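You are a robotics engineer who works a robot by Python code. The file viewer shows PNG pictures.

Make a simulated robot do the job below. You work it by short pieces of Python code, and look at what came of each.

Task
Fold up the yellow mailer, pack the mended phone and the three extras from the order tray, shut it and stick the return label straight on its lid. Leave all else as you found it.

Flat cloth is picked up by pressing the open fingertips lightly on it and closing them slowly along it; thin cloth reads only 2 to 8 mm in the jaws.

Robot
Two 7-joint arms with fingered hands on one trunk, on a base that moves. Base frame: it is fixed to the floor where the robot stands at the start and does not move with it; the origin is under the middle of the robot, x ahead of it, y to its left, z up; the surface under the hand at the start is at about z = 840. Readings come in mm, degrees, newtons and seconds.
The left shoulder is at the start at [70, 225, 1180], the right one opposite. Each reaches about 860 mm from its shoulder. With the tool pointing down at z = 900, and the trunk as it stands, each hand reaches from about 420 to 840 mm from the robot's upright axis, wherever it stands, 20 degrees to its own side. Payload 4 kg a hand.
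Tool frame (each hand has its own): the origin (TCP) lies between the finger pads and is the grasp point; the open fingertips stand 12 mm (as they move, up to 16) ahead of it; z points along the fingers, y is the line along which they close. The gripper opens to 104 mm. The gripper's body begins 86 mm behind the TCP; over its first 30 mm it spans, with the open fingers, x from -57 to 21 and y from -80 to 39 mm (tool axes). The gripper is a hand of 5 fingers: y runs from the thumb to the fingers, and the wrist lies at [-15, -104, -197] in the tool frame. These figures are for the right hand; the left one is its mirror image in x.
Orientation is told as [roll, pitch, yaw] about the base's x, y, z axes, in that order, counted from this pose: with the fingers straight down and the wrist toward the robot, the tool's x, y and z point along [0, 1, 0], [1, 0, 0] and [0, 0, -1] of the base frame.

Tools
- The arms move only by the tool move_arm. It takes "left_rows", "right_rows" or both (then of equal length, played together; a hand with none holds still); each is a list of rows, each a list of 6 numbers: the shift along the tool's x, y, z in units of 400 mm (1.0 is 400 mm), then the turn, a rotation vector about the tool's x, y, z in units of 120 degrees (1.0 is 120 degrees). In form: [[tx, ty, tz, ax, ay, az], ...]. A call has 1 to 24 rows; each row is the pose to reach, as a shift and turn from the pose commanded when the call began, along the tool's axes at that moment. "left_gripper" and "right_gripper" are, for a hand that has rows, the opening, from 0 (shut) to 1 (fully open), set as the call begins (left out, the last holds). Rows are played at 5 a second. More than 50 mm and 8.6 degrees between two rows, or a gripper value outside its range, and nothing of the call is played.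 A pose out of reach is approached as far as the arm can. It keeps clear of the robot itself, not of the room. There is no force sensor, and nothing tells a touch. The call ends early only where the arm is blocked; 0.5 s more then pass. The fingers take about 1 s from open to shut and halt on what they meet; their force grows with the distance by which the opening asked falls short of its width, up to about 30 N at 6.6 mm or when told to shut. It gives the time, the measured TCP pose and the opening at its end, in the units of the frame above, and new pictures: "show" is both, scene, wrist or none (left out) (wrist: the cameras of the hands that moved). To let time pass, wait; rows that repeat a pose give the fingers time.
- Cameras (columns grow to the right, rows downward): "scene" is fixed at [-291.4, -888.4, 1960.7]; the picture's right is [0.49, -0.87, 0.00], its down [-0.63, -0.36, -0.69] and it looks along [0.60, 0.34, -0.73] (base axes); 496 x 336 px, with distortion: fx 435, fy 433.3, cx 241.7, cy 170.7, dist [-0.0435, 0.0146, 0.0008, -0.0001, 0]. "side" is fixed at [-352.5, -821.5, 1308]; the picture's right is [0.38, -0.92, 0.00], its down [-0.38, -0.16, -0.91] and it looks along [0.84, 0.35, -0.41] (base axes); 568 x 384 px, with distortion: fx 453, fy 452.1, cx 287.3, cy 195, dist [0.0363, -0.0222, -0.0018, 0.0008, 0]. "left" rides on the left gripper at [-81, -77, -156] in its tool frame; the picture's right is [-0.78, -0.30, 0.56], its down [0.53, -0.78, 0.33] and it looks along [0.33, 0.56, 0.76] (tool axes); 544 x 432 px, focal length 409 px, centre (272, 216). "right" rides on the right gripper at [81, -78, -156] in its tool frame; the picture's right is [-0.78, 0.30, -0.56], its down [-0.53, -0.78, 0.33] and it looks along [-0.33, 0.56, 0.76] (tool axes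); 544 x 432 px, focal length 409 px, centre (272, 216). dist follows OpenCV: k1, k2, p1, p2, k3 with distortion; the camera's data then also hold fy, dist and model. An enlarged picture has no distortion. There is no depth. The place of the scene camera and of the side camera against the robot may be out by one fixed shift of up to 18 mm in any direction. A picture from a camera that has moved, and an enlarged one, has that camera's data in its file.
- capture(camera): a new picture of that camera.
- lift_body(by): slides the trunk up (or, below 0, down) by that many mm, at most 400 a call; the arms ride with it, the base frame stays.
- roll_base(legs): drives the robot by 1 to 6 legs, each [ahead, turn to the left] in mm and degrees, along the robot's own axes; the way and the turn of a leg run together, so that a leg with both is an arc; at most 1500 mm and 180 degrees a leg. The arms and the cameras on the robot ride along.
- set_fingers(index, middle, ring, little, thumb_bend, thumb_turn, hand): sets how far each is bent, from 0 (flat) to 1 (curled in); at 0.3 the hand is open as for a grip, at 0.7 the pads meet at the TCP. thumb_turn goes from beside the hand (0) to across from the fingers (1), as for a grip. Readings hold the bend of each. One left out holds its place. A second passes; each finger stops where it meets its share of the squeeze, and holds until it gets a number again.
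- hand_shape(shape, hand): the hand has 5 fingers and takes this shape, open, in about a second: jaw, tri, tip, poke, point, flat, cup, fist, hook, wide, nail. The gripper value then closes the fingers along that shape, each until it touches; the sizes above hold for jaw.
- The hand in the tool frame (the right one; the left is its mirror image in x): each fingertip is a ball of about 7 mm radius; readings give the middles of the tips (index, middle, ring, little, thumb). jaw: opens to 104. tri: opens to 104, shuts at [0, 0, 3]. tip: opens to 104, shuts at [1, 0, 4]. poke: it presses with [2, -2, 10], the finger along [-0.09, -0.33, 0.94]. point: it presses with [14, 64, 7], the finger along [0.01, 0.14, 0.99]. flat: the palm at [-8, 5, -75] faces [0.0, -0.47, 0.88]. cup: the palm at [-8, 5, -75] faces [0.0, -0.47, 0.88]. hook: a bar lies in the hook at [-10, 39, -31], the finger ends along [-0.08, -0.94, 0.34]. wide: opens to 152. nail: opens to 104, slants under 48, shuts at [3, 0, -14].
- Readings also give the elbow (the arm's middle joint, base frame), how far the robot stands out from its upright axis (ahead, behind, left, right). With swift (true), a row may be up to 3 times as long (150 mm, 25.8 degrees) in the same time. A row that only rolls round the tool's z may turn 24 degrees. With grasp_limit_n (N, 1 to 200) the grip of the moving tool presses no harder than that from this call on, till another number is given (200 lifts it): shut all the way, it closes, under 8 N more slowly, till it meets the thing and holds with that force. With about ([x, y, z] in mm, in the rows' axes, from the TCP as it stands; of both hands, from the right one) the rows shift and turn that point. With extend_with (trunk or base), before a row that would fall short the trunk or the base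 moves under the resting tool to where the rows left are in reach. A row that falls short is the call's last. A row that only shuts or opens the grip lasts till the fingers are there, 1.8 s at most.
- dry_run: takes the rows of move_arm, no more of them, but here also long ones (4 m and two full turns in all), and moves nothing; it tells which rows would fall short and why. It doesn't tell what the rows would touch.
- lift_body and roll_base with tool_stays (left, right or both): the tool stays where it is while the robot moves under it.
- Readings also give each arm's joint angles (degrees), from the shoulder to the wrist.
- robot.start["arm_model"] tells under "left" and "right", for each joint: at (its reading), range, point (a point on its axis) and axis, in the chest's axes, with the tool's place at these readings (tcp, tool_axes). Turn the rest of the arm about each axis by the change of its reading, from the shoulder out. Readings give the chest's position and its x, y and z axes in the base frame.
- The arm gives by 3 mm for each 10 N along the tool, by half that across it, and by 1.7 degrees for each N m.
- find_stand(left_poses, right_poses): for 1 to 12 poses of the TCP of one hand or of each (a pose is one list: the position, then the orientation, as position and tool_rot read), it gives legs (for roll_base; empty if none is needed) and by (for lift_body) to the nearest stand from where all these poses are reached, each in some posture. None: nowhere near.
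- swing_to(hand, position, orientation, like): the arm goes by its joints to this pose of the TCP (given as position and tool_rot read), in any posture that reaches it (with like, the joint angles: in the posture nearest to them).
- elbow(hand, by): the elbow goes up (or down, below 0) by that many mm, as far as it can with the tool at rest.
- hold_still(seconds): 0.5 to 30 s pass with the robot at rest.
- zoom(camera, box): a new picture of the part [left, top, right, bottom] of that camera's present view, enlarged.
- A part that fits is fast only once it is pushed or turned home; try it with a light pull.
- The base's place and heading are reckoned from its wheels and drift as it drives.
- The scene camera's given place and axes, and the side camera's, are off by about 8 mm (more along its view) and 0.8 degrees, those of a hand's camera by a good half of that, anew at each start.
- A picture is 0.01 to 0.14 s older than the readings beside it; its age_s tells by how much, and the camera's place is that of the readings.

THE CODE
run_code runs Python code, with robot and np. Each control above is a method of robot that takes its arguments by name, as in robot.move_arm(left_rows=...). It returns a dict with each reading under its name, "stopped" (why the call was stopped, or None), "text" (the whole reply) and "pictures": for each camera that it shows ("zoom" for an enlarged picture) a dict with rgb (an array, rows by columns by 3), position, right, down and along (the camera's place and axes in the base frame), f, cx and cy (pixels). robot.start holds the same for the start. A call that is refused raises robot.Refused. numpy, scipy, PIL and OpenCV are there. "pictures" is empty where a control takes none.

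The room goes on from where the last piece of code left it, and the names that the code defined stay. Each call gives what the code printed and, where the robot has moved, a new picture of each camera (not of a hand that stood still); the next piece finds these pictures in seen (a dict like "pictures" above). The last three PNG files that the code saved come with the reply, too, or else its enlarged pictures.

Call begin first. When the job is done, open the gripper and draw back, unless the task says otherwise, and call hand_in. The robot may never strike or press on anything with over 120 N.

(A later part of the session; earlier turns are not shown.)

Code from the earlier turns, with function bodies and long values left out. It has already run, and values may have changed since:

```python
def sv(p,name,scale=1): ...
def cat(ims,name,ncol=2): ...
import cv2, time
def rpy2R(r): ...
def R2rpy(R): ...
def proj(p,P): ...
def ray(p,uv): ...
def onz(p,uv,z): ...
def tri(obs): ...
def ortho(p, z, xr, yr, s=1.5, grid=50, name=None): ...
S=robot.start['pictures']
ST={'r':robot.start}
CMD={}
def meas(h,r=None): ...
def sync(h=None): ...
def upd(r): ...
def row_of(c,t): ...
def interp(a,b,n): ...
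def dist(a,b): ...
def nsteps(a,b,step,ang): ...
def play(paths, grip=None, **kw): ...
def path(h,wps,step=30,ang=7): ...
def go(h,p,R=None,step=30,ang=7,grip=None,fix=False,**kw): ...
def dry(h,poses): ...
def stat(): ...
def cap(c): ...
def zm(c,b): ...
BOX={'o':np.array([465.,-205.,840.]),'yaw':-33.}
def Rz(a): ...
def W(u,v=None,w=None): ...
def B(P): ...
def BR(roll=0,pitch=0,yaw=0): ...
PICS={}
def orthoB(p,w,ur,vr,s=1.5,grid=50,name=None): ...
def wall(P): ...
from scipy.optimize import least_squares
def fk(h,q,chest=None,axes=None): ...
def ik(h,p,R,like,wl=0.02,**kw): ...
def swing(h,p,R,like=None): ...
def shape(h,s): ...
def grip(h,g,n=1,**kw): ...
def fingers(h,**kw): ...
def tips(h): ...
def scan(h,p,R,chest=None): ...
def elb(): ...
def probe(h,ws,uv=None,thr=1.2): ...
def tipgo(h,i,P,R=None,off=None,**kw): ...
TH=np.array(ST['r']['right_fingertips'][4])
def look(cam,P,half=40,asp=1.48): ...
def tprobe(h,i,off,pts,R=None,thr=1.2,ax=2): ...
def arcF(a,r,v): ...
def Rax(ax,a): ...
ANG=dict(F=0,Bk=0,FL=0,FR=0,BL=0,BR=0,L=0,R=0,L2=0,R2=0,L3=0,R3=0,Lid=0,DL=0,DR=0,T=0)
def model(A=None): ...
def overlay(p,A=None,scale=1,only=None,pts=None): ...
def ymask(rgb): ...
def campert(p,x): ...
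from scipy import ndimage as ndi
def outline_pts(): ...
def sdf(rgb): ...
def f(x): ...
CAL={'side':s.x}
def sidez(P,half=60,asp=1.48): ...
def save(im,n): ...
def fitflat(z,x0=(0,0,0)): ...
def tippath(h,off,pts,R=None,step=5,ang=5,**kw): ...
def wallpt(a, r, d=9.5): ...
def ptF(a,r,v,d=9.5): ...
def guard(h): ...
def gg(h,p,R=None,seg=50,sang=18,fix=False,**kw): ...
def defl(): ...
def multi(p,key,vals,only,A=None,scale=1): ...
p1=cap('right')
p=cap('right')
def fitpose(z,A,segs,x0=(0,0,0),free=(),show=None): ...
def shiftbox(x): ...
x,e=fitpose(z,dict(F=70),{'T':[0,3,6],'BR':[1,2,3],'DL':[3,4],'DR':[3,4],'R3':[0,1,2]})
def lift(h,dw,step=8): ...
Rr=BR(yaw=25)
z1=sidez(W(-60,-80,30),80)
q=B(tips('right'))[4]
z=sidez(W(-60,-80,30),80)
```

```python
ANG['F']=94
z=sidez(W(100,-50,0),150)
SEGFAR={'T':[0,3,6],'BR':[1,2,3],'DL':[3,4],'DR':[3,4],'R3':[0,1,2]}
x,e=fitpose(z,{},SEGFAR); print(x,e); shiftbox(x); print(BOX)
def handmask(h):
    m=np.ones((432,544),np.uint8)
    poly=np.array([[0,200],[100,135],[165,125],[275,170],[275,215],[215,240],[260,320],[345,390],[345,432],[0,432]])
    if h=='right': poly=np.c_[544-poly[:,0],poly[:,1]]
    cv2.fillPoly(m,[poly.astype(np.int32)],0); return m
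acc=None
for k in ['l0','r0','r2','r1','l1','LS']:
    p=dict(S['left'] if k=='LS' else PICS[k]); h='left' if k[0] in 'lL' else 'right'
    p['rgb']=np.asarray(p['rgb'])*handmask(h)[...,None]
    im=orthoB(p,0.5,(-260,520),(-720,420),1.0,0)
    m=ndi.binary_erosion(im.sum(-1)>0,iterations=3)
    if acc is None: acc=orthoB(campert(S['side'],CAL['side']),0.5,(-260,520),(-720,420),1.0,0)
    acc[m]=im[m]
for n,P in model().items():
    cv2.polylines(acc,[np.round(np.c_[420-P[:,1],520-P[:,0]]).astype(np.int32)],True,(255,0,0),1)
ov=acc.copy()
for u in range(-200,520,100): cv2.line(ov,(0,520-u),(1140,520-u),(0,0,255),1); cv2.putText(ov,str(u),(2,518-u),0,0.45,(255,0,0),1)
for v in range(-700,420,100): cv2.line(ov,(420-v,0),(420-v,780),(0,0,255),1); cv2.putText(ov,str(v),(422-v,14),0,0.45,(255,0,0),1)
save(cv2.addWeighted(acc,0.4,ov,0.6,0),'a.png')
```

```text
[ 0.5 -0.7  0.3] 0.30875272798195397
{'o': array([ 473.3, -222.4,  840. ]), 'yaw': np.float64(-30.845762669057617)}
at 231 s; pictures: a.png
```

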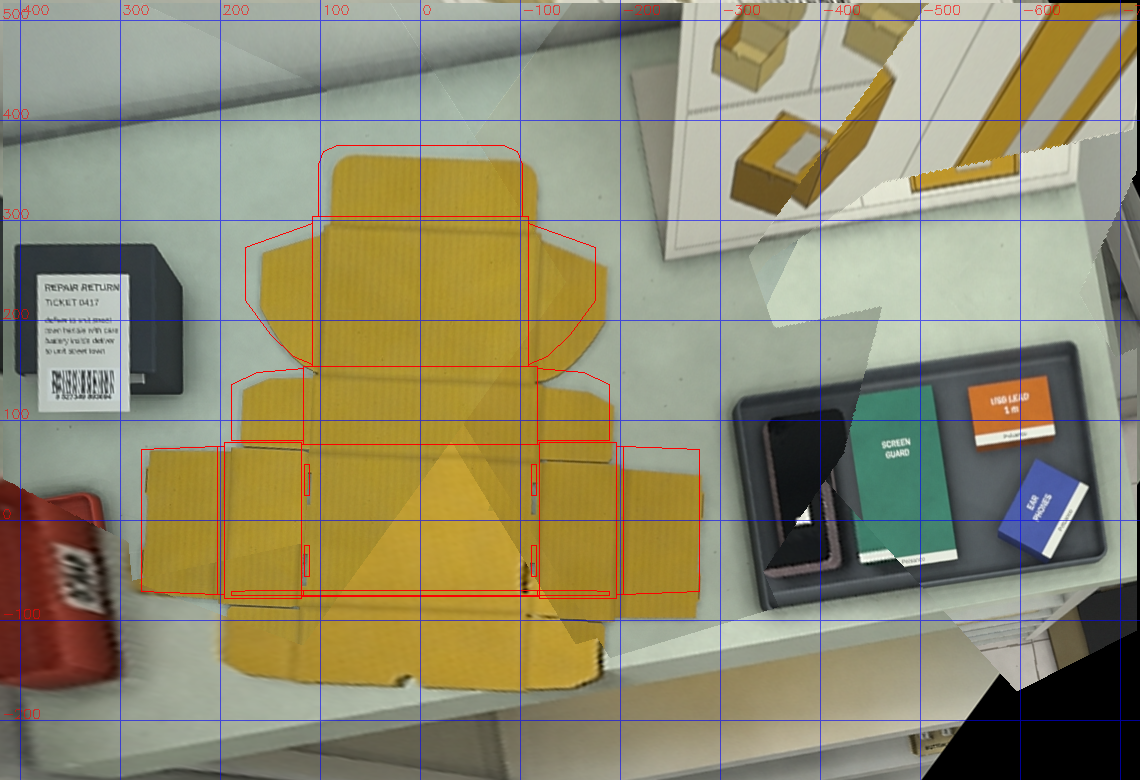

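```python
lift('left',60); sync('left')
gg('left',W(120,170,130),BR(0,-18,-10))
def thumbtool(h):
    shape(h,'nail'); grip(h,0.45,n=2); r=fingers(h,index=0,middle=0,ring=0,little=0); r=upd(robot.hold_still(seconds=1))
    print(h,r[h+'_fingertips'],r[h+'_bend']); return np.array(r[h+'_fingertips'][4])
THL=thumbtool('left')
shape('right','jaw'); grip('right',0.55)
print(ST['r']['right_fingertips'])
print(dry('right',[(W(-73,-20,130),BR()),(W(-73,-20,55),BR()),(W(-120,-30,120),BR(0,8,0)),(W(-128,-30,55),BR())]))
gg('right',W(-73,-20,130),BR(),fix=True)
stat(); print(elb())
```

```text
left [[-9.9, 84.0, -17.1], [10.9, 63.0, -7.5], [30.4, 49.3, -11.4], [44.1, 40.2, -25.1], [-0.8, -30.8, -15.1]] [0.13, 0.29, 0.39, 0.49, 0.39, 1.0]
[[5.9, 36.0, 4.1], [-10.4, 35.4, 4.0], [-26.7, 35.8, -0.5], [-42.9, 38.2, -12.1], [-0.7, -36.1, 3.2]]
every row is in reach
right fingertips at the last pose, as now bent (base frame): [[382.0, -195.0, 891.0], [372.0, -209.0, 891.0], [365.0, -224.0, 895.0], [359.0, -238.0, 907.0], [317.0, -164.0, 893.0]]
left [661.6, -137.4, 968.5] [-0.2, -17.9, -40.9] w 112.5 j [19.2, 26.8, -5.5, 95.5, 39.9, -57.6, -11.8] elb [293.3, 120.9, 1027.4] err [-1.9  0.6 -1.5]
right [402.8, -203.1, 970.6] [-0.1, -0.4, -30.8] w 57.1 j [58.2, -2.8, -88.4, 102.0, 22.3, -109.6, 100.9] elb [233.5, -461.2, 1129.1] err [ 2.4 -0.9  0.6]
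base [-22.2, -156.3, -22.3] chest [-20.9, -152.9, 1301.3] t 251.4
172
at 251 s; pictures: scene, right, left, side
```

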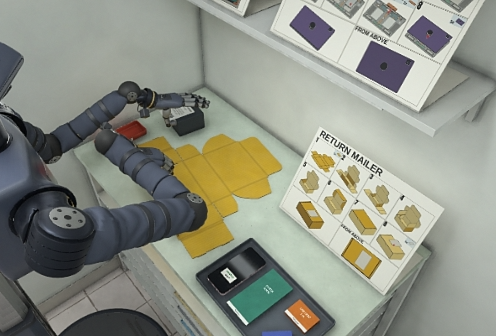

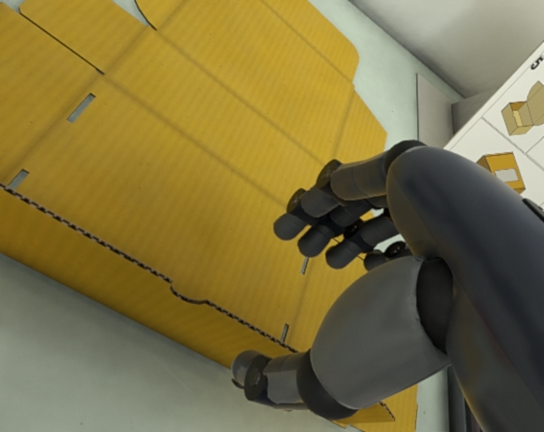

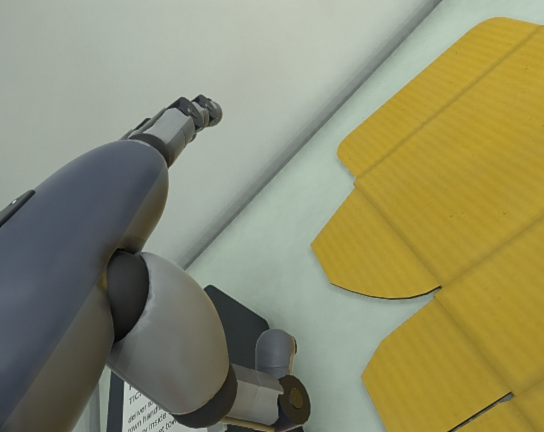

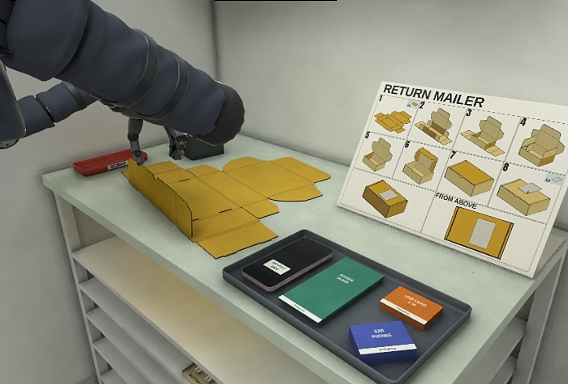

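```python
print(ST['r']['left_fingertips'],ST['r']['left_bend'])
go('right',W(-73,-28,90),BR(),fix=True); go('right',W(-73,-28,56),step=10)
grip('right',0.0,n=3,grasp_limit_n=15)
print(ST['r']['right_gripper_width'],ST['r']['right_fingertips'])
def tiltpose(q,R,t,du=0,dv=0,piv=374):
    # blank tilted by t deg about its far edge, then shifted
    M=Rax((0,1,0),t); p=M@(np.array(q,float)-[piv,0,0])+[piv+du,dv,0]
    return W(p), Rz(BOX['yaw'])@M@Rz(-BOX['yaw'])@R
q0=(-73,-28,56)
play({'right':path('right',[tiltpose(q0,BR(),3),tiltpose(q0,BR(),4,-55,-12),tiltpose(q0,BR(),9,-55,-12)],step=8,ang=2)})
print(defl(),ST['r']['right_gripper_width'])
z=sidez(W(60,-50,20),150); save(z['rgb'],'a.png')
```

```text
[[-11.1, 95.6, -24.5], [10.7, 106.1, -18.9], [32.4, 98.3, -24.1], [52.0, 76.3, -35.2], [-0.8, -30.8, -15.1]] [0.0, 0.01, 0.0, 0.0, 0.39, 1.0]
0.1 [[4.6, 2.9, 4.6], [-11.1, 3.1, 3.3], [-26.6, 1.7, -0.2], [-43.3, 1.1, -12.3], [-0.2, -9.5, 1.9]]
[array([-1.8, -0.6, -1.3]), array([ 0.6, -2.7, -0. ])] 0.1
at 260 s; pictures: scene, right, side, a.png
```

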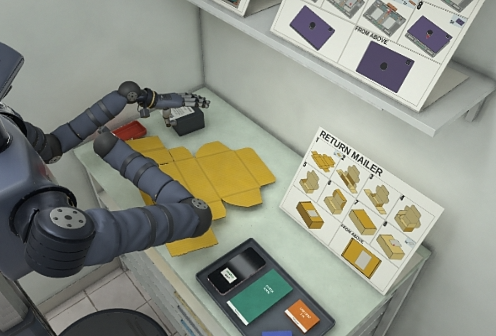

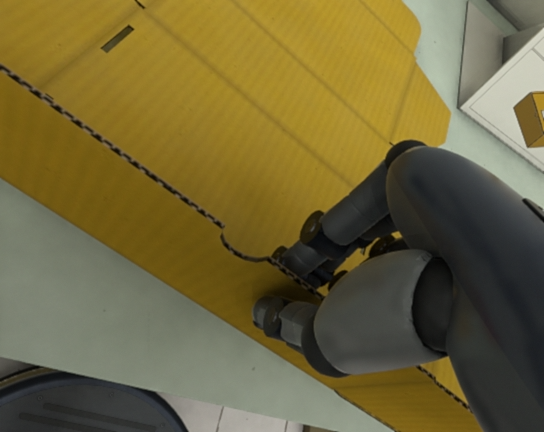

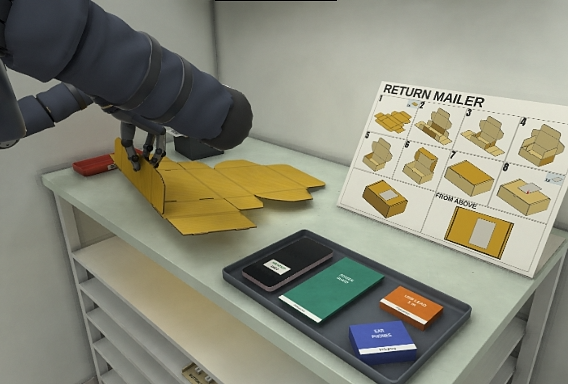

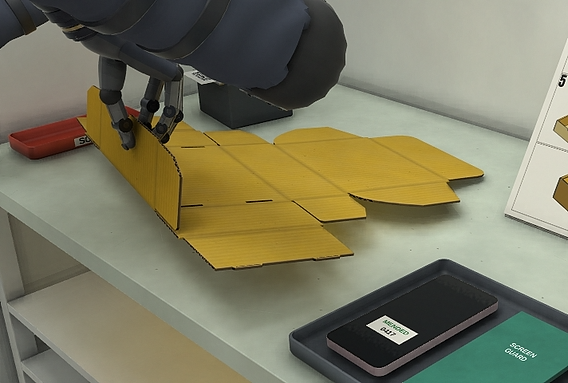

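```python
_model=model
def model(A=None):
    A={**ANG,**(A or {})}; M=_model(A); t=A.get('tilt',0)
    if t:
        piv=np.array([374 if t>0 else -78,0,0]); R=Rax((0,1,0),t)
        M={k:(v-piv)@R.T+piv for k,v in M.items()}
    return M
x,e=fitpose(z,dict(tilt=9),SEGFAR,x0=(-55,-12,0),free=['tilt']); print(x,e); shiftbox(x); ANG['tilt']=x[3]
M=model(); print(M['DL'])
cat([overlay(z),overlay(cap('left'))],'a.png')
```

```text
[-45.8 -15.2  -4.1   9.5] 1.0608489435133022
[[159.6 107.5  39.4]
 [167.5 127.   38.1]
 [189.2 150.   34.5]
 [222.7 175.   28.8]
 [275.  175.   20.1]
 [298.6 107.5  16.1]]
at 260 s; pictures: a.png
```

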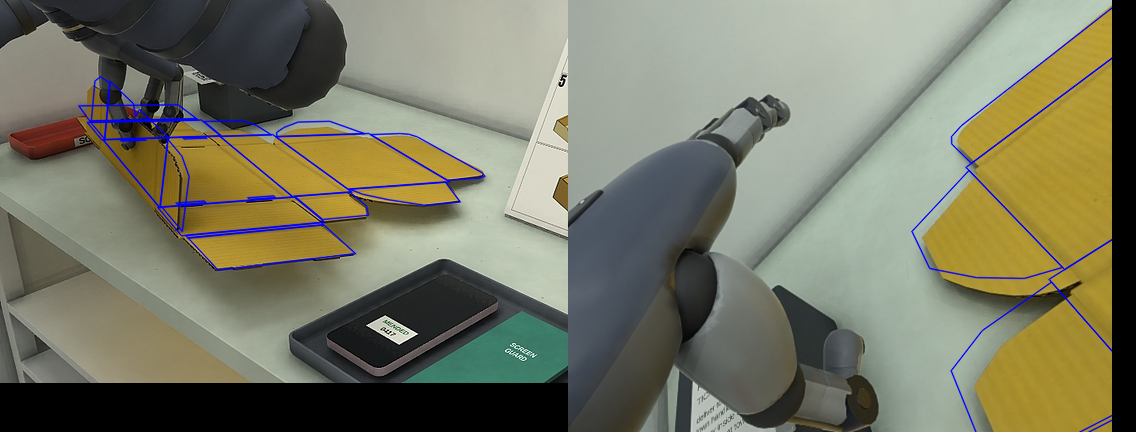

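```python
def model(A=None):
    A={**ANG,**(A or {})}; M=_model(A); t=A.get('tilt',0); ro=A.get('roll',0); dw=A.get('dw',0)
    if t or ro or dw:
        piv=np.array([374 if A.get('piv',1)>0 else -78,0,0]); R=Rax((0,1,0),t)@Rax((1,0,0),ro)
        M={k:(v-piv)@R.T+piv+[0,0,dw] for k,v in M.items()}
    return M
def sdf2(rgb):
    m=ndi.binary_opening(ymask(rgb))
    return np.where(m,-(ndi.distance_transform_edt(m)-0.5),ndi.distance_transform_edt(~m)-0.5)
def fitmv(views,A,free=(),x0=(0,0,0),fixpose=False,prior=None):
    # views: list of (picture, segs)
    Ds=[sdf2(p['rgb']) for p,_ in views]; A={**ANG,**A}
    def pts(M,segs):
        P=[]
        for n,ii in segs.items():
            for i in ii:
                a,b=M[n][i],M[n][(i+1)%len(M[n])]; k=max(2,int(np.linalg.norm(a-b)/8+0.01))
                P.append(a+(b-a)*np.linspace(0.12,0.88,k)[:,None])
        return np.concatenate(P)
    def f(x):
        M=model({**A,**{k:x[3+i] for i,k in enumerate(free)}}); out=[]
        for (p,segs),D in zip(views,Ds):
            Pw=W(pts(M,segs)@Rz(x[2]).T+[x[0],x[1],0]); uv=proj(p,Pw)-0.5
            ok=(uv[:,0]>2)&(uv[:,1]>2)&(uv[:,0]<D.shape[1]-3)&(uv[:,1]<D.shape[0]-3)
            sc=((Pw-p['position'])@p['along'])/p['f']
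            out.append(np.where(ok,ndi.map_coordinates(D,[uv[:,1],uv[:,0]],order=1,mode='nearest')*sc,2.0))
        out.append((x[:3]-np.array(x0))*(50 if fixpose else 0.01))
        return np.concatenate(out)
    x=np.array(list(x0)+[A.get(k,0) for k in free],float)
    for fs in [6,2,1]:
        s=least_squares(f,x,loss='cauchy',f_scale=fs); x=s.x
    return x,round(float(np.median(np.abs(s.fun))),2)
pl=cap('left')
x,e=fitmv([(z,{**SEGFAR,'BL':[2,3]}),(pl,{'T':[3,4,5,6],'DL':[1,2,3,4],'BL':[1,2,3]})],{},free=['tilt','roll','dw']); print(x,e)
shiftbox(x); ANG.update(tilt=x[3],roll=x[4],dw=x[5]); print(model()['DL'],model()['T'],model()['DR'])
cat([overlay(z),overlay(pl)],'a.png')
```

```text
[-3.7 -6.4  0.6  8.  -2.1  1.9] 0.57
[[158.1 107.6  31.8]
 [165.9 127.   30. ]
 [187.6 150.   26.1]
 [221.1 175.   20.5]
 [273.6 175.   13.1]
 [297.7 107.6  12.2]] [[ 305.7 -101.8   18.7]
 [ 357.2 -101.8   11.5]
 [ 370.   -96.8    9.5]
 [ 375.9  -82.8    8.1]
 [ 375.    83.1    2.2]
 [ 369.    97.1    2.5]
 [ 356.1  102.1    4.2]
 [ 304.6  102.1   11.4]] [[ 159.1 -107.3   39.6]
 [ 167.2 -126.8   39.1]
 [ 189.1 -149.8   36.9]
 [ 222.9 -174.8   33.1]
 [ 275.3 -174.8   25.7]
 [ 298.8 -107.3   19.9]]
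at 260 s; pictures: a.png
```

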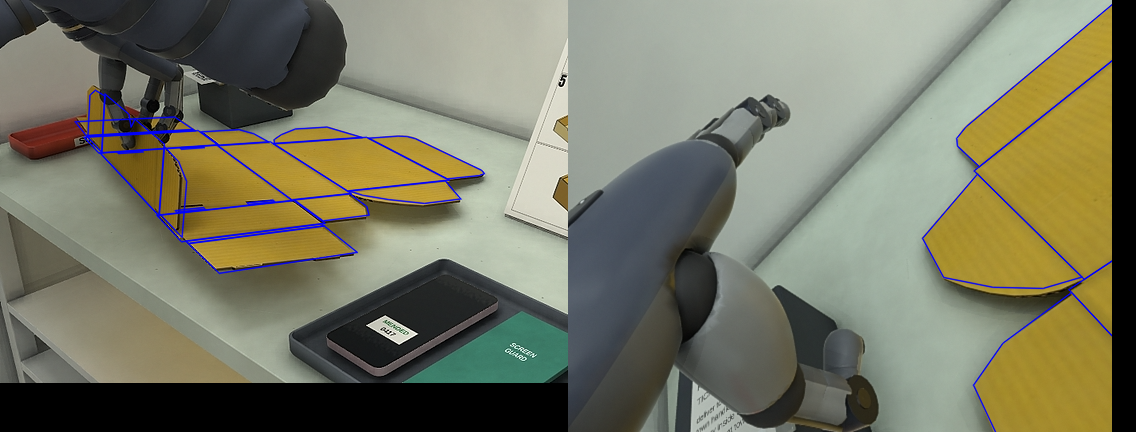

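```python
lift('right',14)
Rl=BR(0,-18,-35)
print(dry('left',[(W(195,187,60)-Rl@THL,Rl),(W(195,187,11)-Rl@THL,Rl),(W(212,156,11)-Rl@THL,Rl)]))
gg('left',W(195,190,70)-Rl@THL,Rl)
gg('left',W(195,190,12)-Rl@THL,Rl,fix=True)
print(B(tips('left')),elb())
p1=cap('left')
tippath('left',THL,[(211,157,11.5)],step=4)
print(B(tips('left'))[4],defl())
cat([p1['rgb'],cap('left')['rgb'],sidez(W(200,160,15),40)['rgb']],'a.png')
```

```text
every row is in reach
left fingertips at the last pose, as now bent (base frame): [[714.0, -319.0, 900.0], [738.0, -322.0, 897.0], [756.0, -306.0, 899.0], [766.0, -276.0, 904.0], [682.0, -205.0, 851.0]]
[[285.6 113.6  61.1]
 [307.7 124.7  59. ]
 [312.8 147.6  61.4]
 [304.1 177.7  65.1]
 [195.6 189.2  12.6]] 221
[210.3 158.   12.6] [array([-0.7,  0.9,  1.1]), array([ 1.2, -0.8,  0.4])]
at 268 s; pictures: scene, right, left, side, a.png
```

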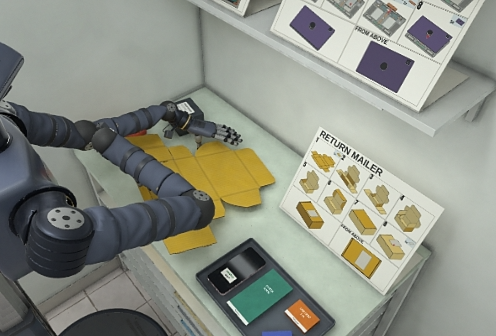

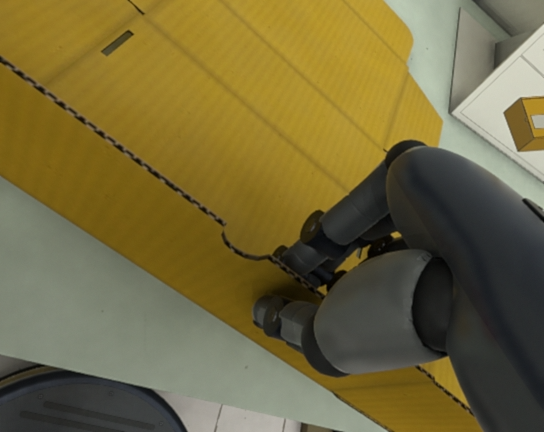

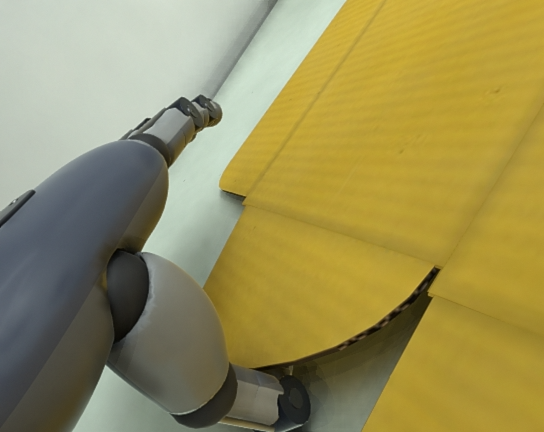

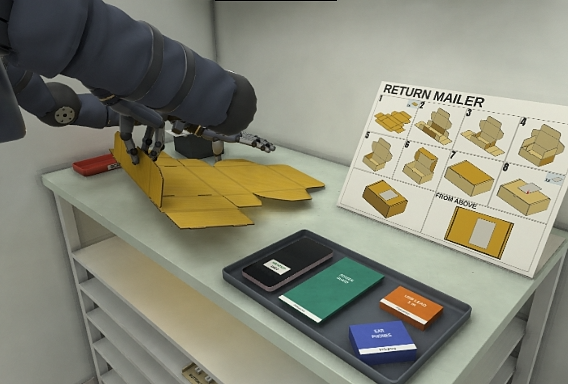

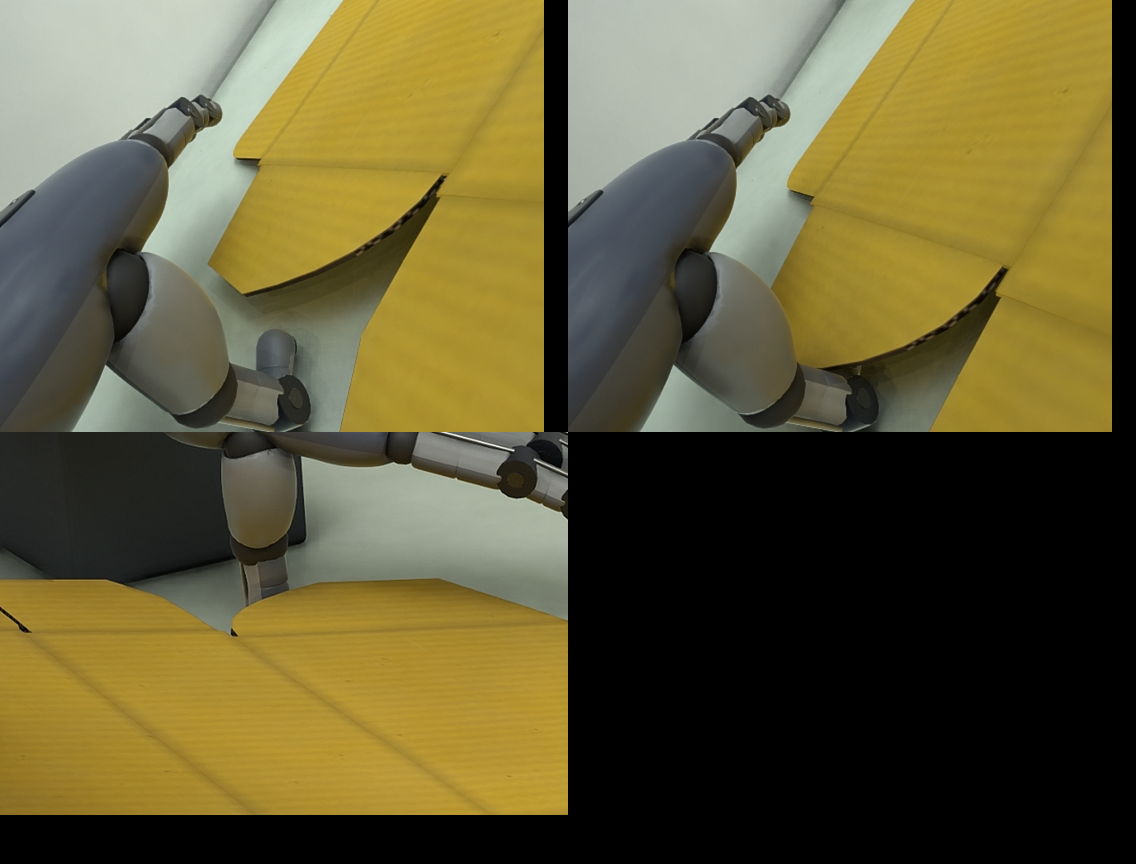

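```python
q=B(CMD['right'][0]); print(q, R2rpy(Rz(-BOX['yaw'])@CMD['right'][1]))
yawR=R2rpy(Rz(-BOX['yaw'])@CMD['right'][1])[2]
go('right',W(q[0]-16,q[1],58),BR(0,-3,yawR),step=8,ang=2)
grip('right',0.5,n=2,grasp_limit_n=200)
lift('right',70,step=20); sync('right'); grip('right',1.0)
ANG.update(tilt=-3.5,roll=0,dw=0,piv=-1)
z=sidez(W(60,-50,20),150); pl=cap('left')
x,e=fitmv([(z,{'T':[0,3],'BR':[1,2,3],'DR':[3,4],'R3':[0,1,2]}),(pl,{'T':[5,6]})],{},free=['tilt','roll']); print(x,e)
shiftbox(x); ANG.update(tilt=x[3],roll=x[4])
print(B(tips('left'))[4])
cat([overlay(z),overlay(pl)],'a.png')
```

```text
[-62.5 -22.5 139.2] [-0.   9.   3.5]
[ 4.9  9.2 -2.6 -2.2  1.3] 0.52
[198.6 157.9  12.8]
at 279 s; pictures: scene, right, side, a.png
```

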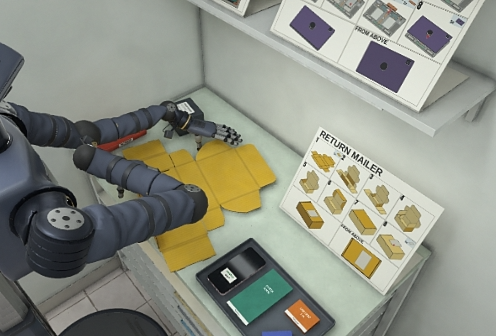

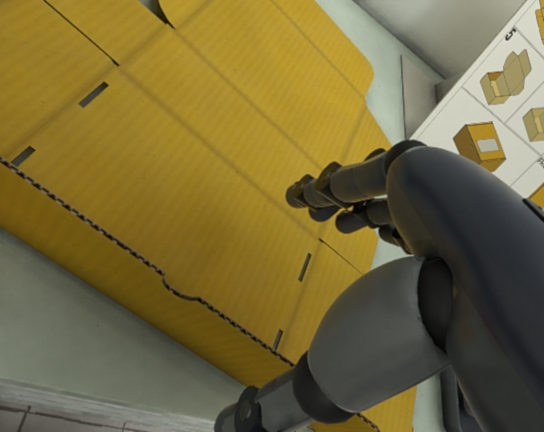

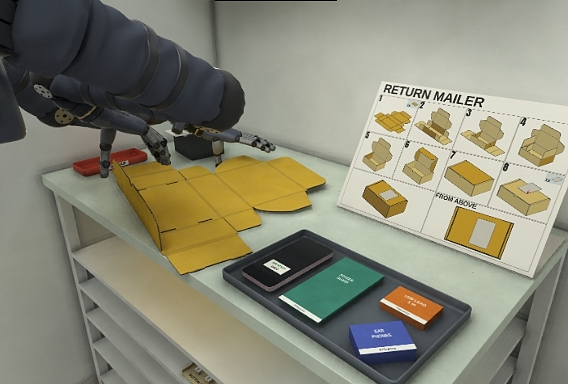

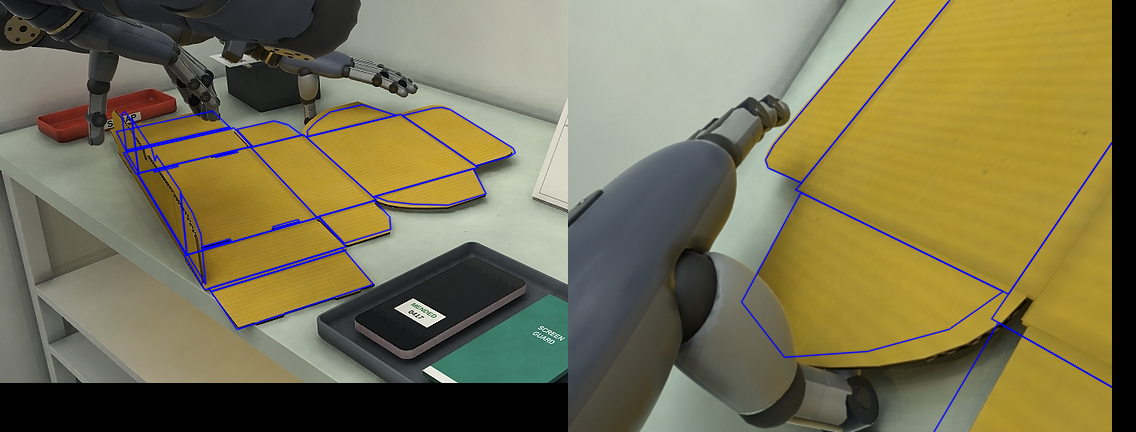

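```python
Rh=BR(yaw=50)
print(dry('right',[(W(100,-60,130),Rh),(W(205,-25,50),Rh),(W(205,-25,6),Rh)]))
gg('right',W(100,-60,130),Rh); gg('right',W(205,-25,50),Rh,fix=True)
for w in [30,24,20,16,12,8]:
    go('right',W(205,-25,w),step=3); print(w,defl())
ANG.update(tilt=0,roll=0,dw=0,piv=1,F=82,DL=20)
z=sidez(W(60,-50,20),150); pl=cap('left')
x,e=fitmv([(z,{'T':[0,3],'BR':[1,2,3],'DR':[3,4],'R3':[0,1,2]}),(pl,{'T':[5,6],'BL':[2,3]})],{}); print(x,e)
shiftbox(x); print(B(tips('left'))[4])
cat([overlay(z),overlay(pl)],'a.png')
```

```text
every row is in reach
right fingertips at the last pose, as now bent (base frame): [[632.0, -334.0, 843.0], [638.0, -350.0, 842.0], [642.0, -366.0, 846.0], [642.0, -382.0, 865.0], [520.0, -366.0, 845.0]]
30 [array([-0.7,  0.6,  1.2]), array([-0.4,  0.2,  2.8])]
24 [array([-0.7,  0.7,  1. ]), array([ 0.7, -0.8,  2.1])]
20 [array([-0.7,  0.7,  1. ]), array([0.5, 0.7, 2.7])]
16 [array([-1. ,  0.5,  0.8]), array([1. , 0.5, 2.3])]
12 [array([-0.9,  0.3,  0.9]), array([0.2, 0.3, 3.6])]
8 [array([0.4, 1. , 0.1]), array([1.4, 1.8, 5.9])]
[-4.8 -3.9  1.1] 0.43
[206.7 157.8  10.3]
at 295 s; pictures: scene, right, side, a.png
```

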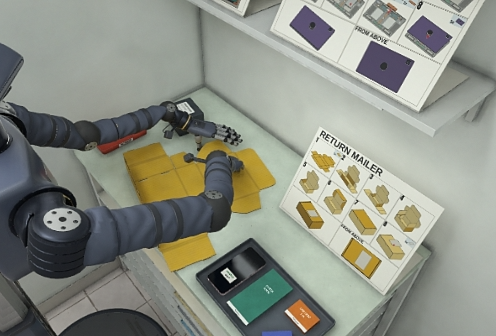

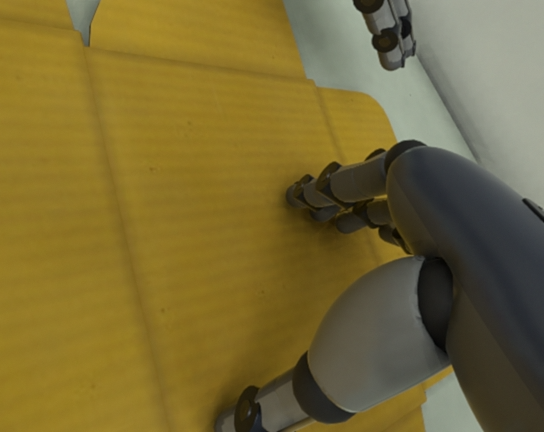

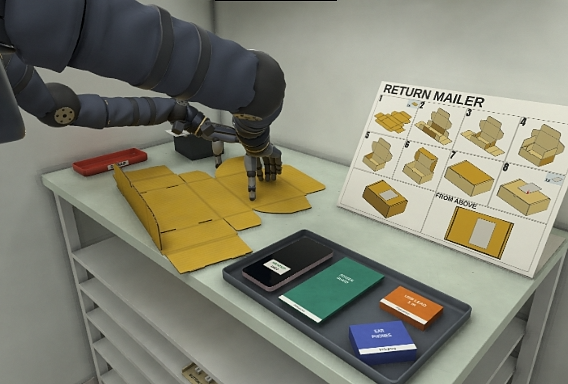

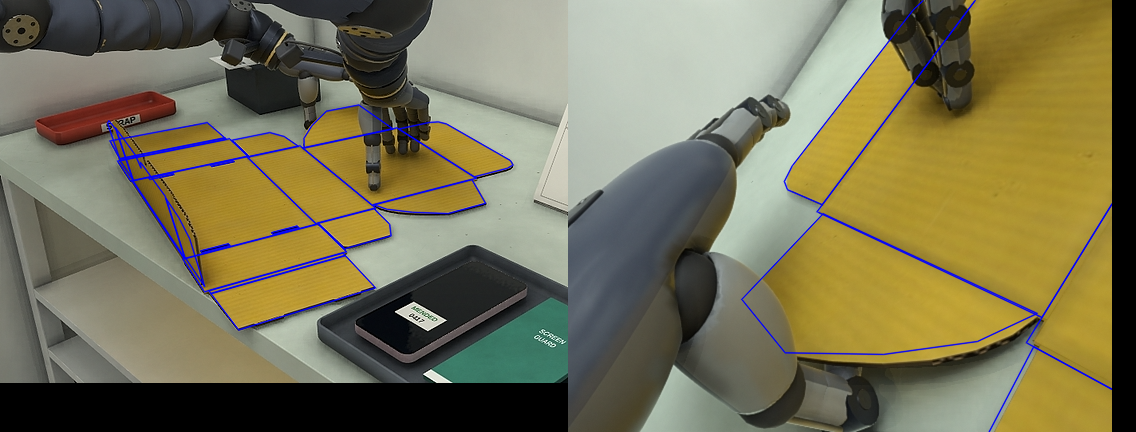

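```python
def ptD(a,r,u,s=1,d=9.5,v0=107.5):
    o,w=wallpt(a,r,d); return (u,s*(v0+o),w)
go('right',CMD['right'][0]+[0,0,-3],step=3)
for a in [25,30,35,40,50,60]:
    q=ptD(a,50,208); tippath('left',THL,[q],step=4); print(a,B(tips('left'))[4]-q,defl())
pl=cap('left'); z=sidez(W(220,120,30),50)
cat([multi(z,'DL',[50,60,70],['DL']),multi(pl,'DL',[50,60,70],['DL'])],'a.png')
```

```text
25 [-1.9 -0.4  0.3] [array([-1. , -0.4,  1.7]), array([-0.1,  0.2,  8.3])]
30 [-3.2  0.5  1.9] [array([-2.3,  0.4,  3.3]), array([-0.2,  0.2,  8.6])]
35 [-2.7 -0.3  1.4] [array([-1.8, -0.3,  2.7]), array([-0.2,  0.1,  8.3])]
40 [-1.7  0.3 -0.5] [array([-1.6, -1.1,  0.3]), array([-0.1,  0.2,  8.2])]
50 [-1.2  0.8  3.1] [array([-1.1, -0.5,  3.8]), array([-0.2,  0.1,  8.5])]
60 [-1.9  0.4  2.1] [array([-1.7, -1. ,  2.9]), array([-0.3, -0.2,  8.2])]
at 303 s; pictures: scene, right, left, side, a.png
```

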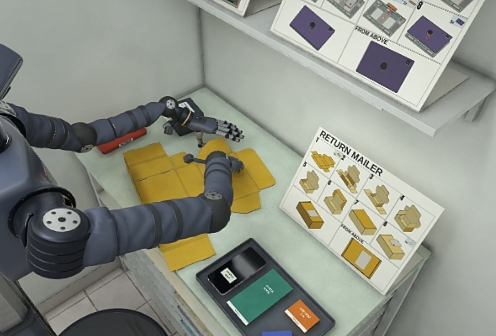

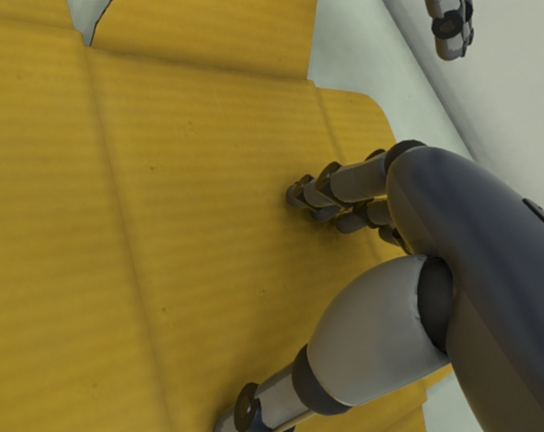

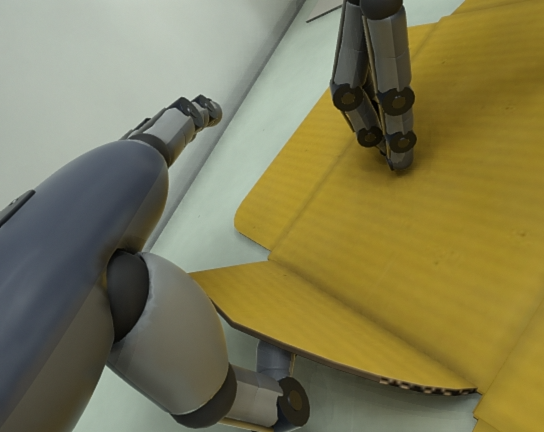

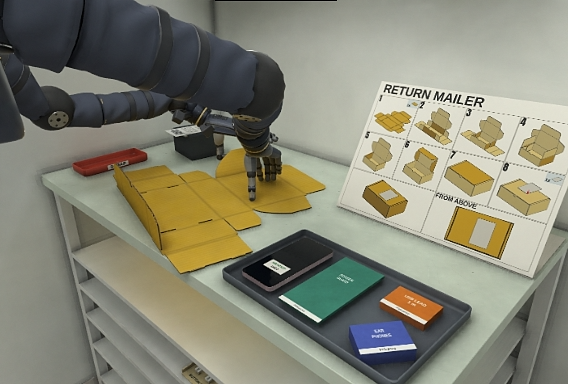

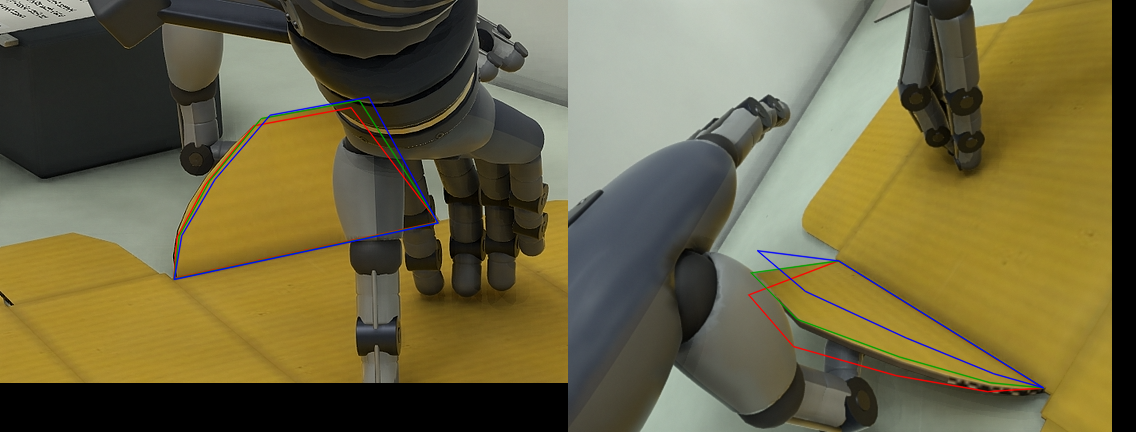

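```python
tippath('left',THL,[ptD(35,50,208)],step=5)
lift('right',25); sync('right'); gg('right',W(60,-90,35),Rh,fix=True); go('right',W(60,-90,7),step=4)
for a in [60,90,110,130,145,160]:
    q=ptD(a,50,210); 
    a0=ST.get('a',35); tippath('left',THL,[ptD(b,50,210) for b in np.linspace(a0,a,4)[1:]],step=6); ST['a']=a
    print(a,B(tips('left'))[4]-q,defl())
pl=cap('left'); z=sidez(W(220,80,30),50)
cat([multi(z,'DL',[145,155,165],['DL']),multi(pl,'DL',[145,155,165],['DL'])],'a.png')
```

```text
60 [-2.1  1.5  0.7] [array([-1.5,  0.5,  1.8]), array([0.1, 1.2, 5.5])]
90 [-1.2  1.5  1.5] [array([-0.6,  0.6,  2.6]), array([0.2, 1. , 6. ])]
110 [-0.7  0.7  0.3] [array([-0.9,  0.3,  1.6]), array([ 0. , -0.3,  5.7])]
130 [0.7 3.  1.4] [array([-0.5,  0.9,  1.6]), array([-0. , -0.4,  5.4])]
145 [-0.5  2.8  2.7] [array([-1.7,  0.8,  3. ]), array([-0. , -0.4,  5.4])]
left off by 12.7 0.3
clock: 319.2
left_position: [644.7, -308.4, 874.9]
left_tool_rot: [0.3, -18.1, -69.5]
left_gripper_width: 111.5
left_shape: fingers
left_bend: [0.0, 0.01, 0.0, 0.0, 0.4, 1.0]
left_fingertips: [[-11.1, 95.6, -24.5], [10.7, 106.1, -18.9], [32.4, 98.3, -24.1], [52.0, 76.3, -35.2], [3.1, -29.0, -14.7]]
left_joint angles: [35.2, 11.9, -20.0, 59.0, 61.0, -49.0, -52.3]
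left_elbow: [338.0, 8.4, 1045.4]
right_position: [418.5, -317.3, 853.3]
right_tool_rot: [-0.2, -1.3, 12.7]
right_gripper_width: 92.5
right_shape: jaw
right_bend: [0.31, 0.29, 0.3, 0.31, 0.38, 0.97]
right_fingertips: [[6.4, 57.0, 3.1], 
160 [ 2.3  7.1 11.9] [array([-1.3,  4.8, 11.7]), array([-0.9,  1. ,  6.3])]
at 319 s; pictures: scene, right, left, side, a.png
```

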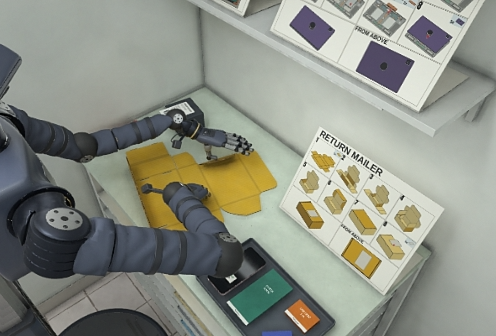

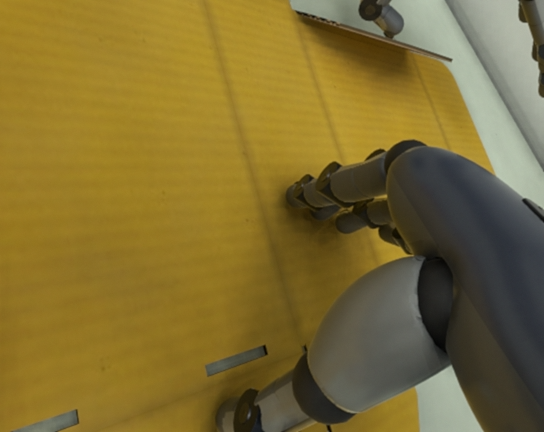

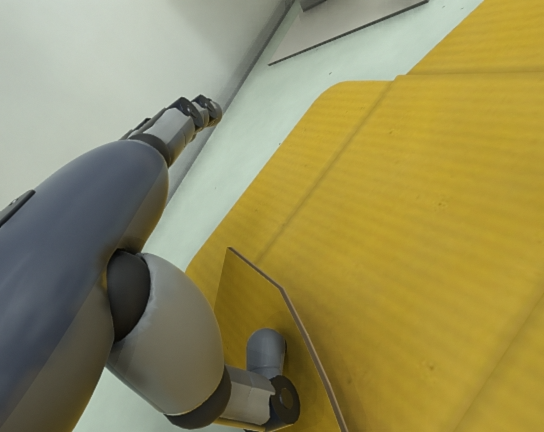

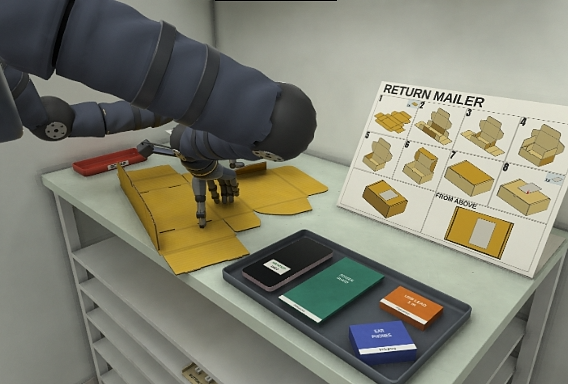

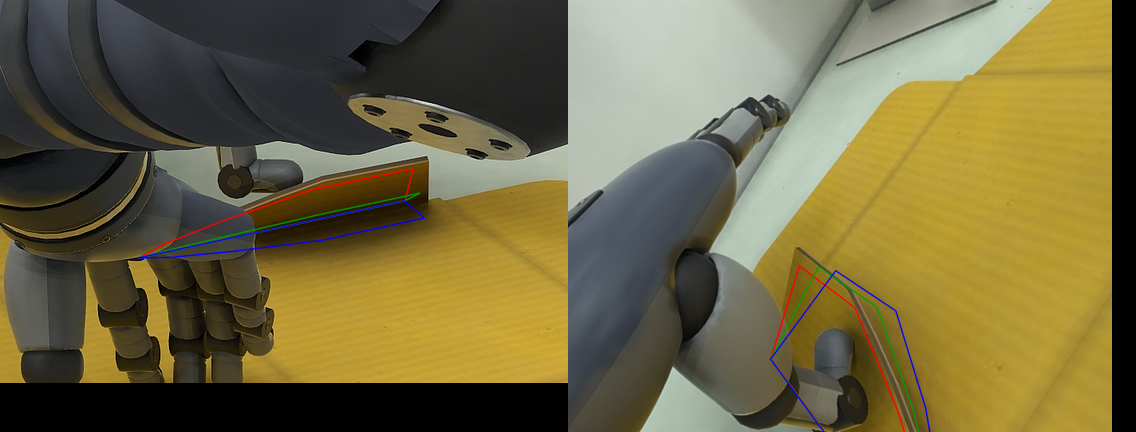

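```python
tippath('left',THL,[ptD(b,50,210) for b in [145,130,115,100,85,70]],step=6)
tippath('left',THL,[(200,165,50),(190,170,100)],step=15)
lift('right',30); sync('right')
gg('right',W(0,-150,130),BR(yaw=30))
ANG.update(DL=104)
z=sidez(W(60,-50,20),150); pl=cap('left')
x,e=fitmv([(z,{'T':[0,3],'BR':[1,2,3],'DR':[3,4],'R3':[0,1,2]})],{}); print(x,e)
shiftbox(x)
cat([overlay(z),multi(pl,'DL',[94,104,114],['DL'])],'a.png')
```

```text
[ 2.6 -0.1 -2.2] 0.38
at 332 s; pictures: scene, right, left, side, a.png
```

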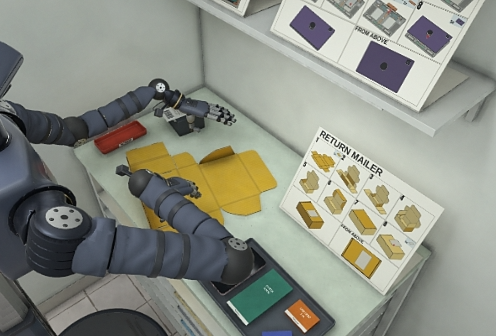

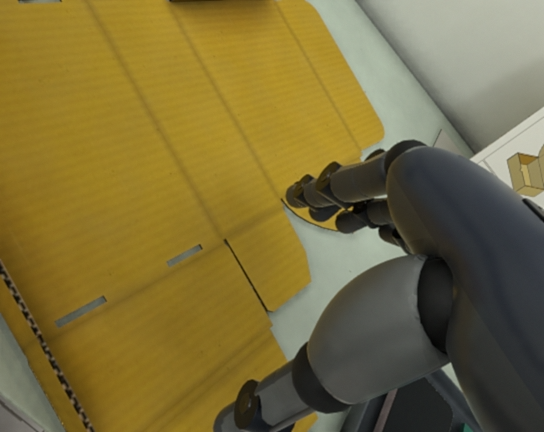

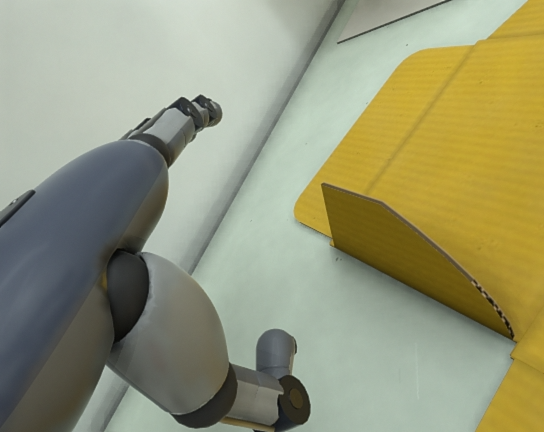

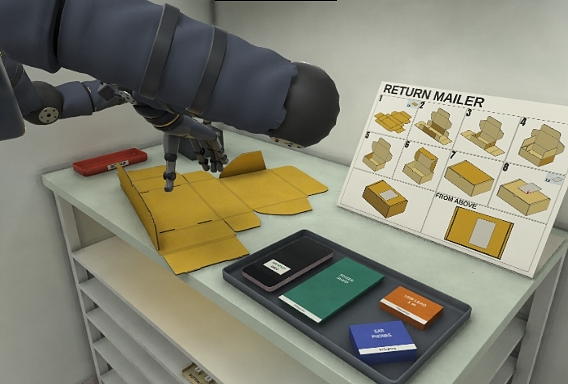

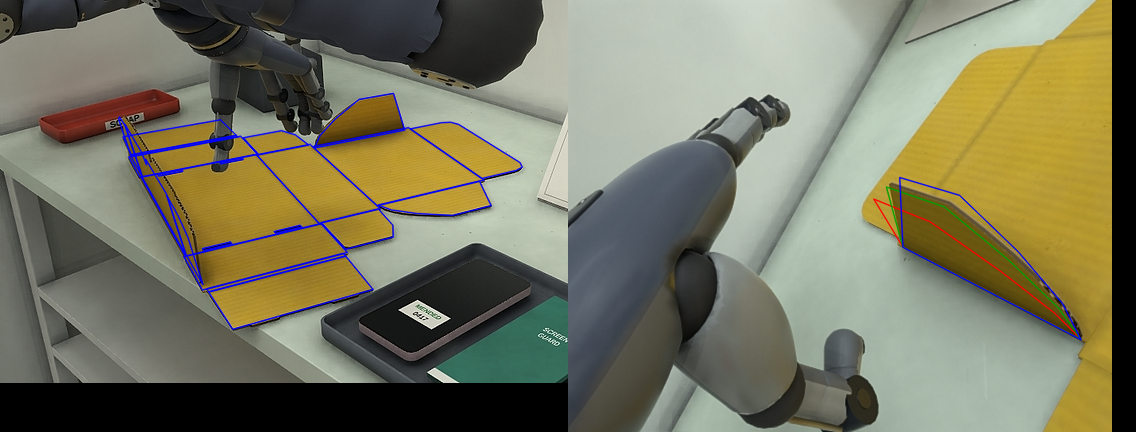

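```python
ANG.update(DL=108,F=88)
def RB(ax,a): return Rz(BOX['yaw'])@Rax(ax,a)@Rz(-BOX['yaw'])
THR=thumbtool('right')
gg('left',W(190,130,130),BR(0,-10,-50))
shape('left','jaw'); grip('left',0.5,n=2)
Rp=RB((0,1,0),-28)@BR(yaw=-90)
Rp=RB((1,0,0),14)@Rp
q=np.array([235,107.5+46*np.cos(np.radians(108)),2+46*np.sin(np.radians(108))])
up=-Rp[:,2]
print(dry('left',[(W(q)+60*up,Rp),(W(q),Rp),(W(q)+[0,0,30],Rp)]))
gg('left',W(q)+60*up,Rp,fix=True)
print(elb(),B(tips('left')))
save(overlay(cap('left')),'a.png')
```

```text
right [[11.0, 84.4, -17.6], [-10.8, 60.4, -7.1], [-28.7, 47.7, -12.8], [-44.5, 37.2, -25.4], [0.5, -30.9, -14.3]] [0.12, 0.31, 0.42, 0.51, 0.39, 1.0]
every row is in reach
left fingertips at the last pose, as now bent (base frame): [[645.0, -305.0, 904.0], [655.0, -315.0, 912.0], [663.0, -327.0, 922.0], [666.0, -335.0, 939.0], [688.0, -257.0, 924.0]]
221 [[202.5  49.8  83.6]
 [218.4  47.5  91.4]
 [231.2  44.2 101.5]
 [238.   39.2 117.9]
 [208.1 114.1 102.5]]
at 346 s; pictures: scene, right, left, side, a.png
```

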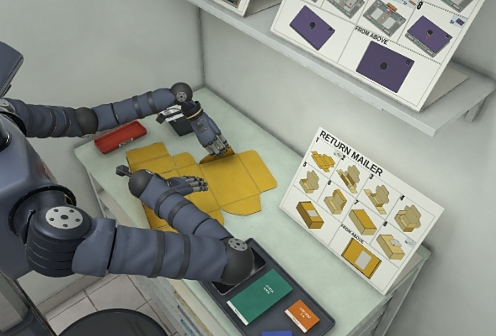

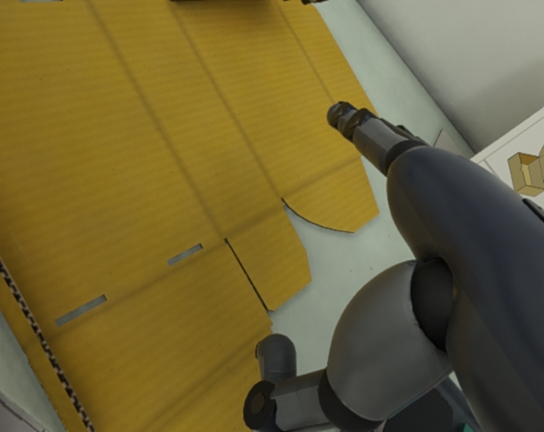

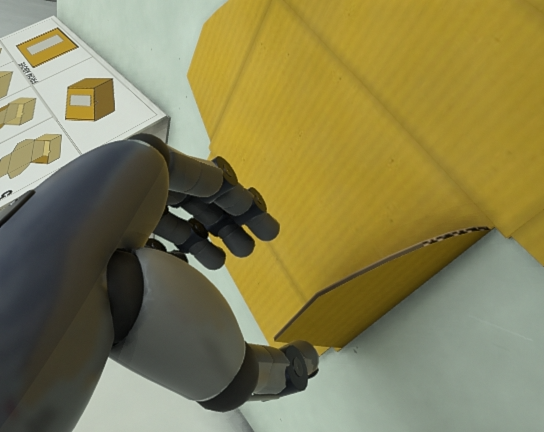

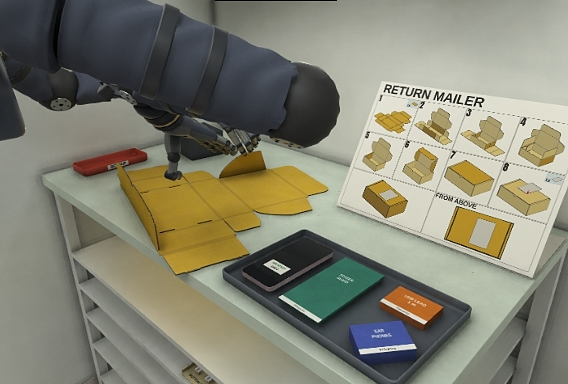

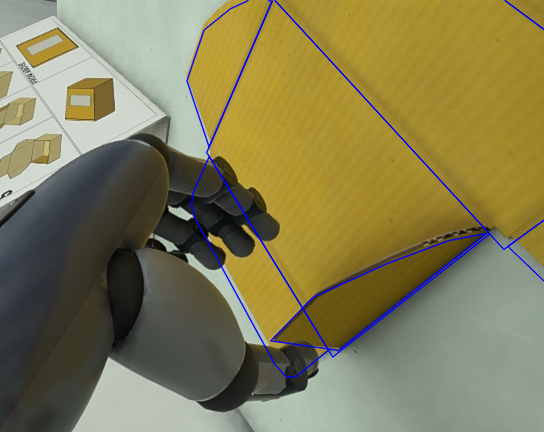

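```python
go('left',W(q),Rp,step=10,fix=True)
grip('left',0.0,n=3,grasp_limit_n=15); print(ST['r']['left_fingertips'])
go('left',W(q+[-3,0,15]),step=5); 
go('left',W(q+[-7,32,36]),RB((0,0,1),5)@RB((0,1,0),-6)@Rp,step=6,ang=2)
print(defl())
ANG.update(tilt=-6,piv=-1)
z=sidez(W(60,-50,20),150); pl=cap('left')
x,e=fitmv([(z,{'T':[0,3],'BR':[1,2,3],'DR':[3,4],'R3':[0,1,2]}),(pl,{'T':[0,1,2],'DR':[2,3,4],'BR':[1,2,3]})],{},x0=(0,8,5),free=['tilt','roll']); print(x,e)
shiftbox(x); ANG.update(tilt=x[3],roll=x[4]); print(model()['DR'])
cat([overlay(z),overlay(pl)],'a.png')
```

```text
[[-5.5, 2.2, 3.2], [10.6, 4.8, 2.8], [27.0, 2.3, 0.7], [43.3, 1.6, -11.4], [0.2, -9.5, 2.4]]
[array([ 1.3,  1.4, -0.6]), array([ 0. , -1.8, -1.3])]
[10.2 13.5  4.1 -6.4 -0.2] 0.66
[[ 154.1 -107.5   29.9]
 [ 162.1 -127.    30.9]
 [ 183.9 -150.    33.4]
 [ 217.7 -175.    37.3]
 [ 270.4 -175.    43.2]
 [ 294.2 -107.5   45.7]]
at 354 s; pictures: scene, left, side, a.png
```

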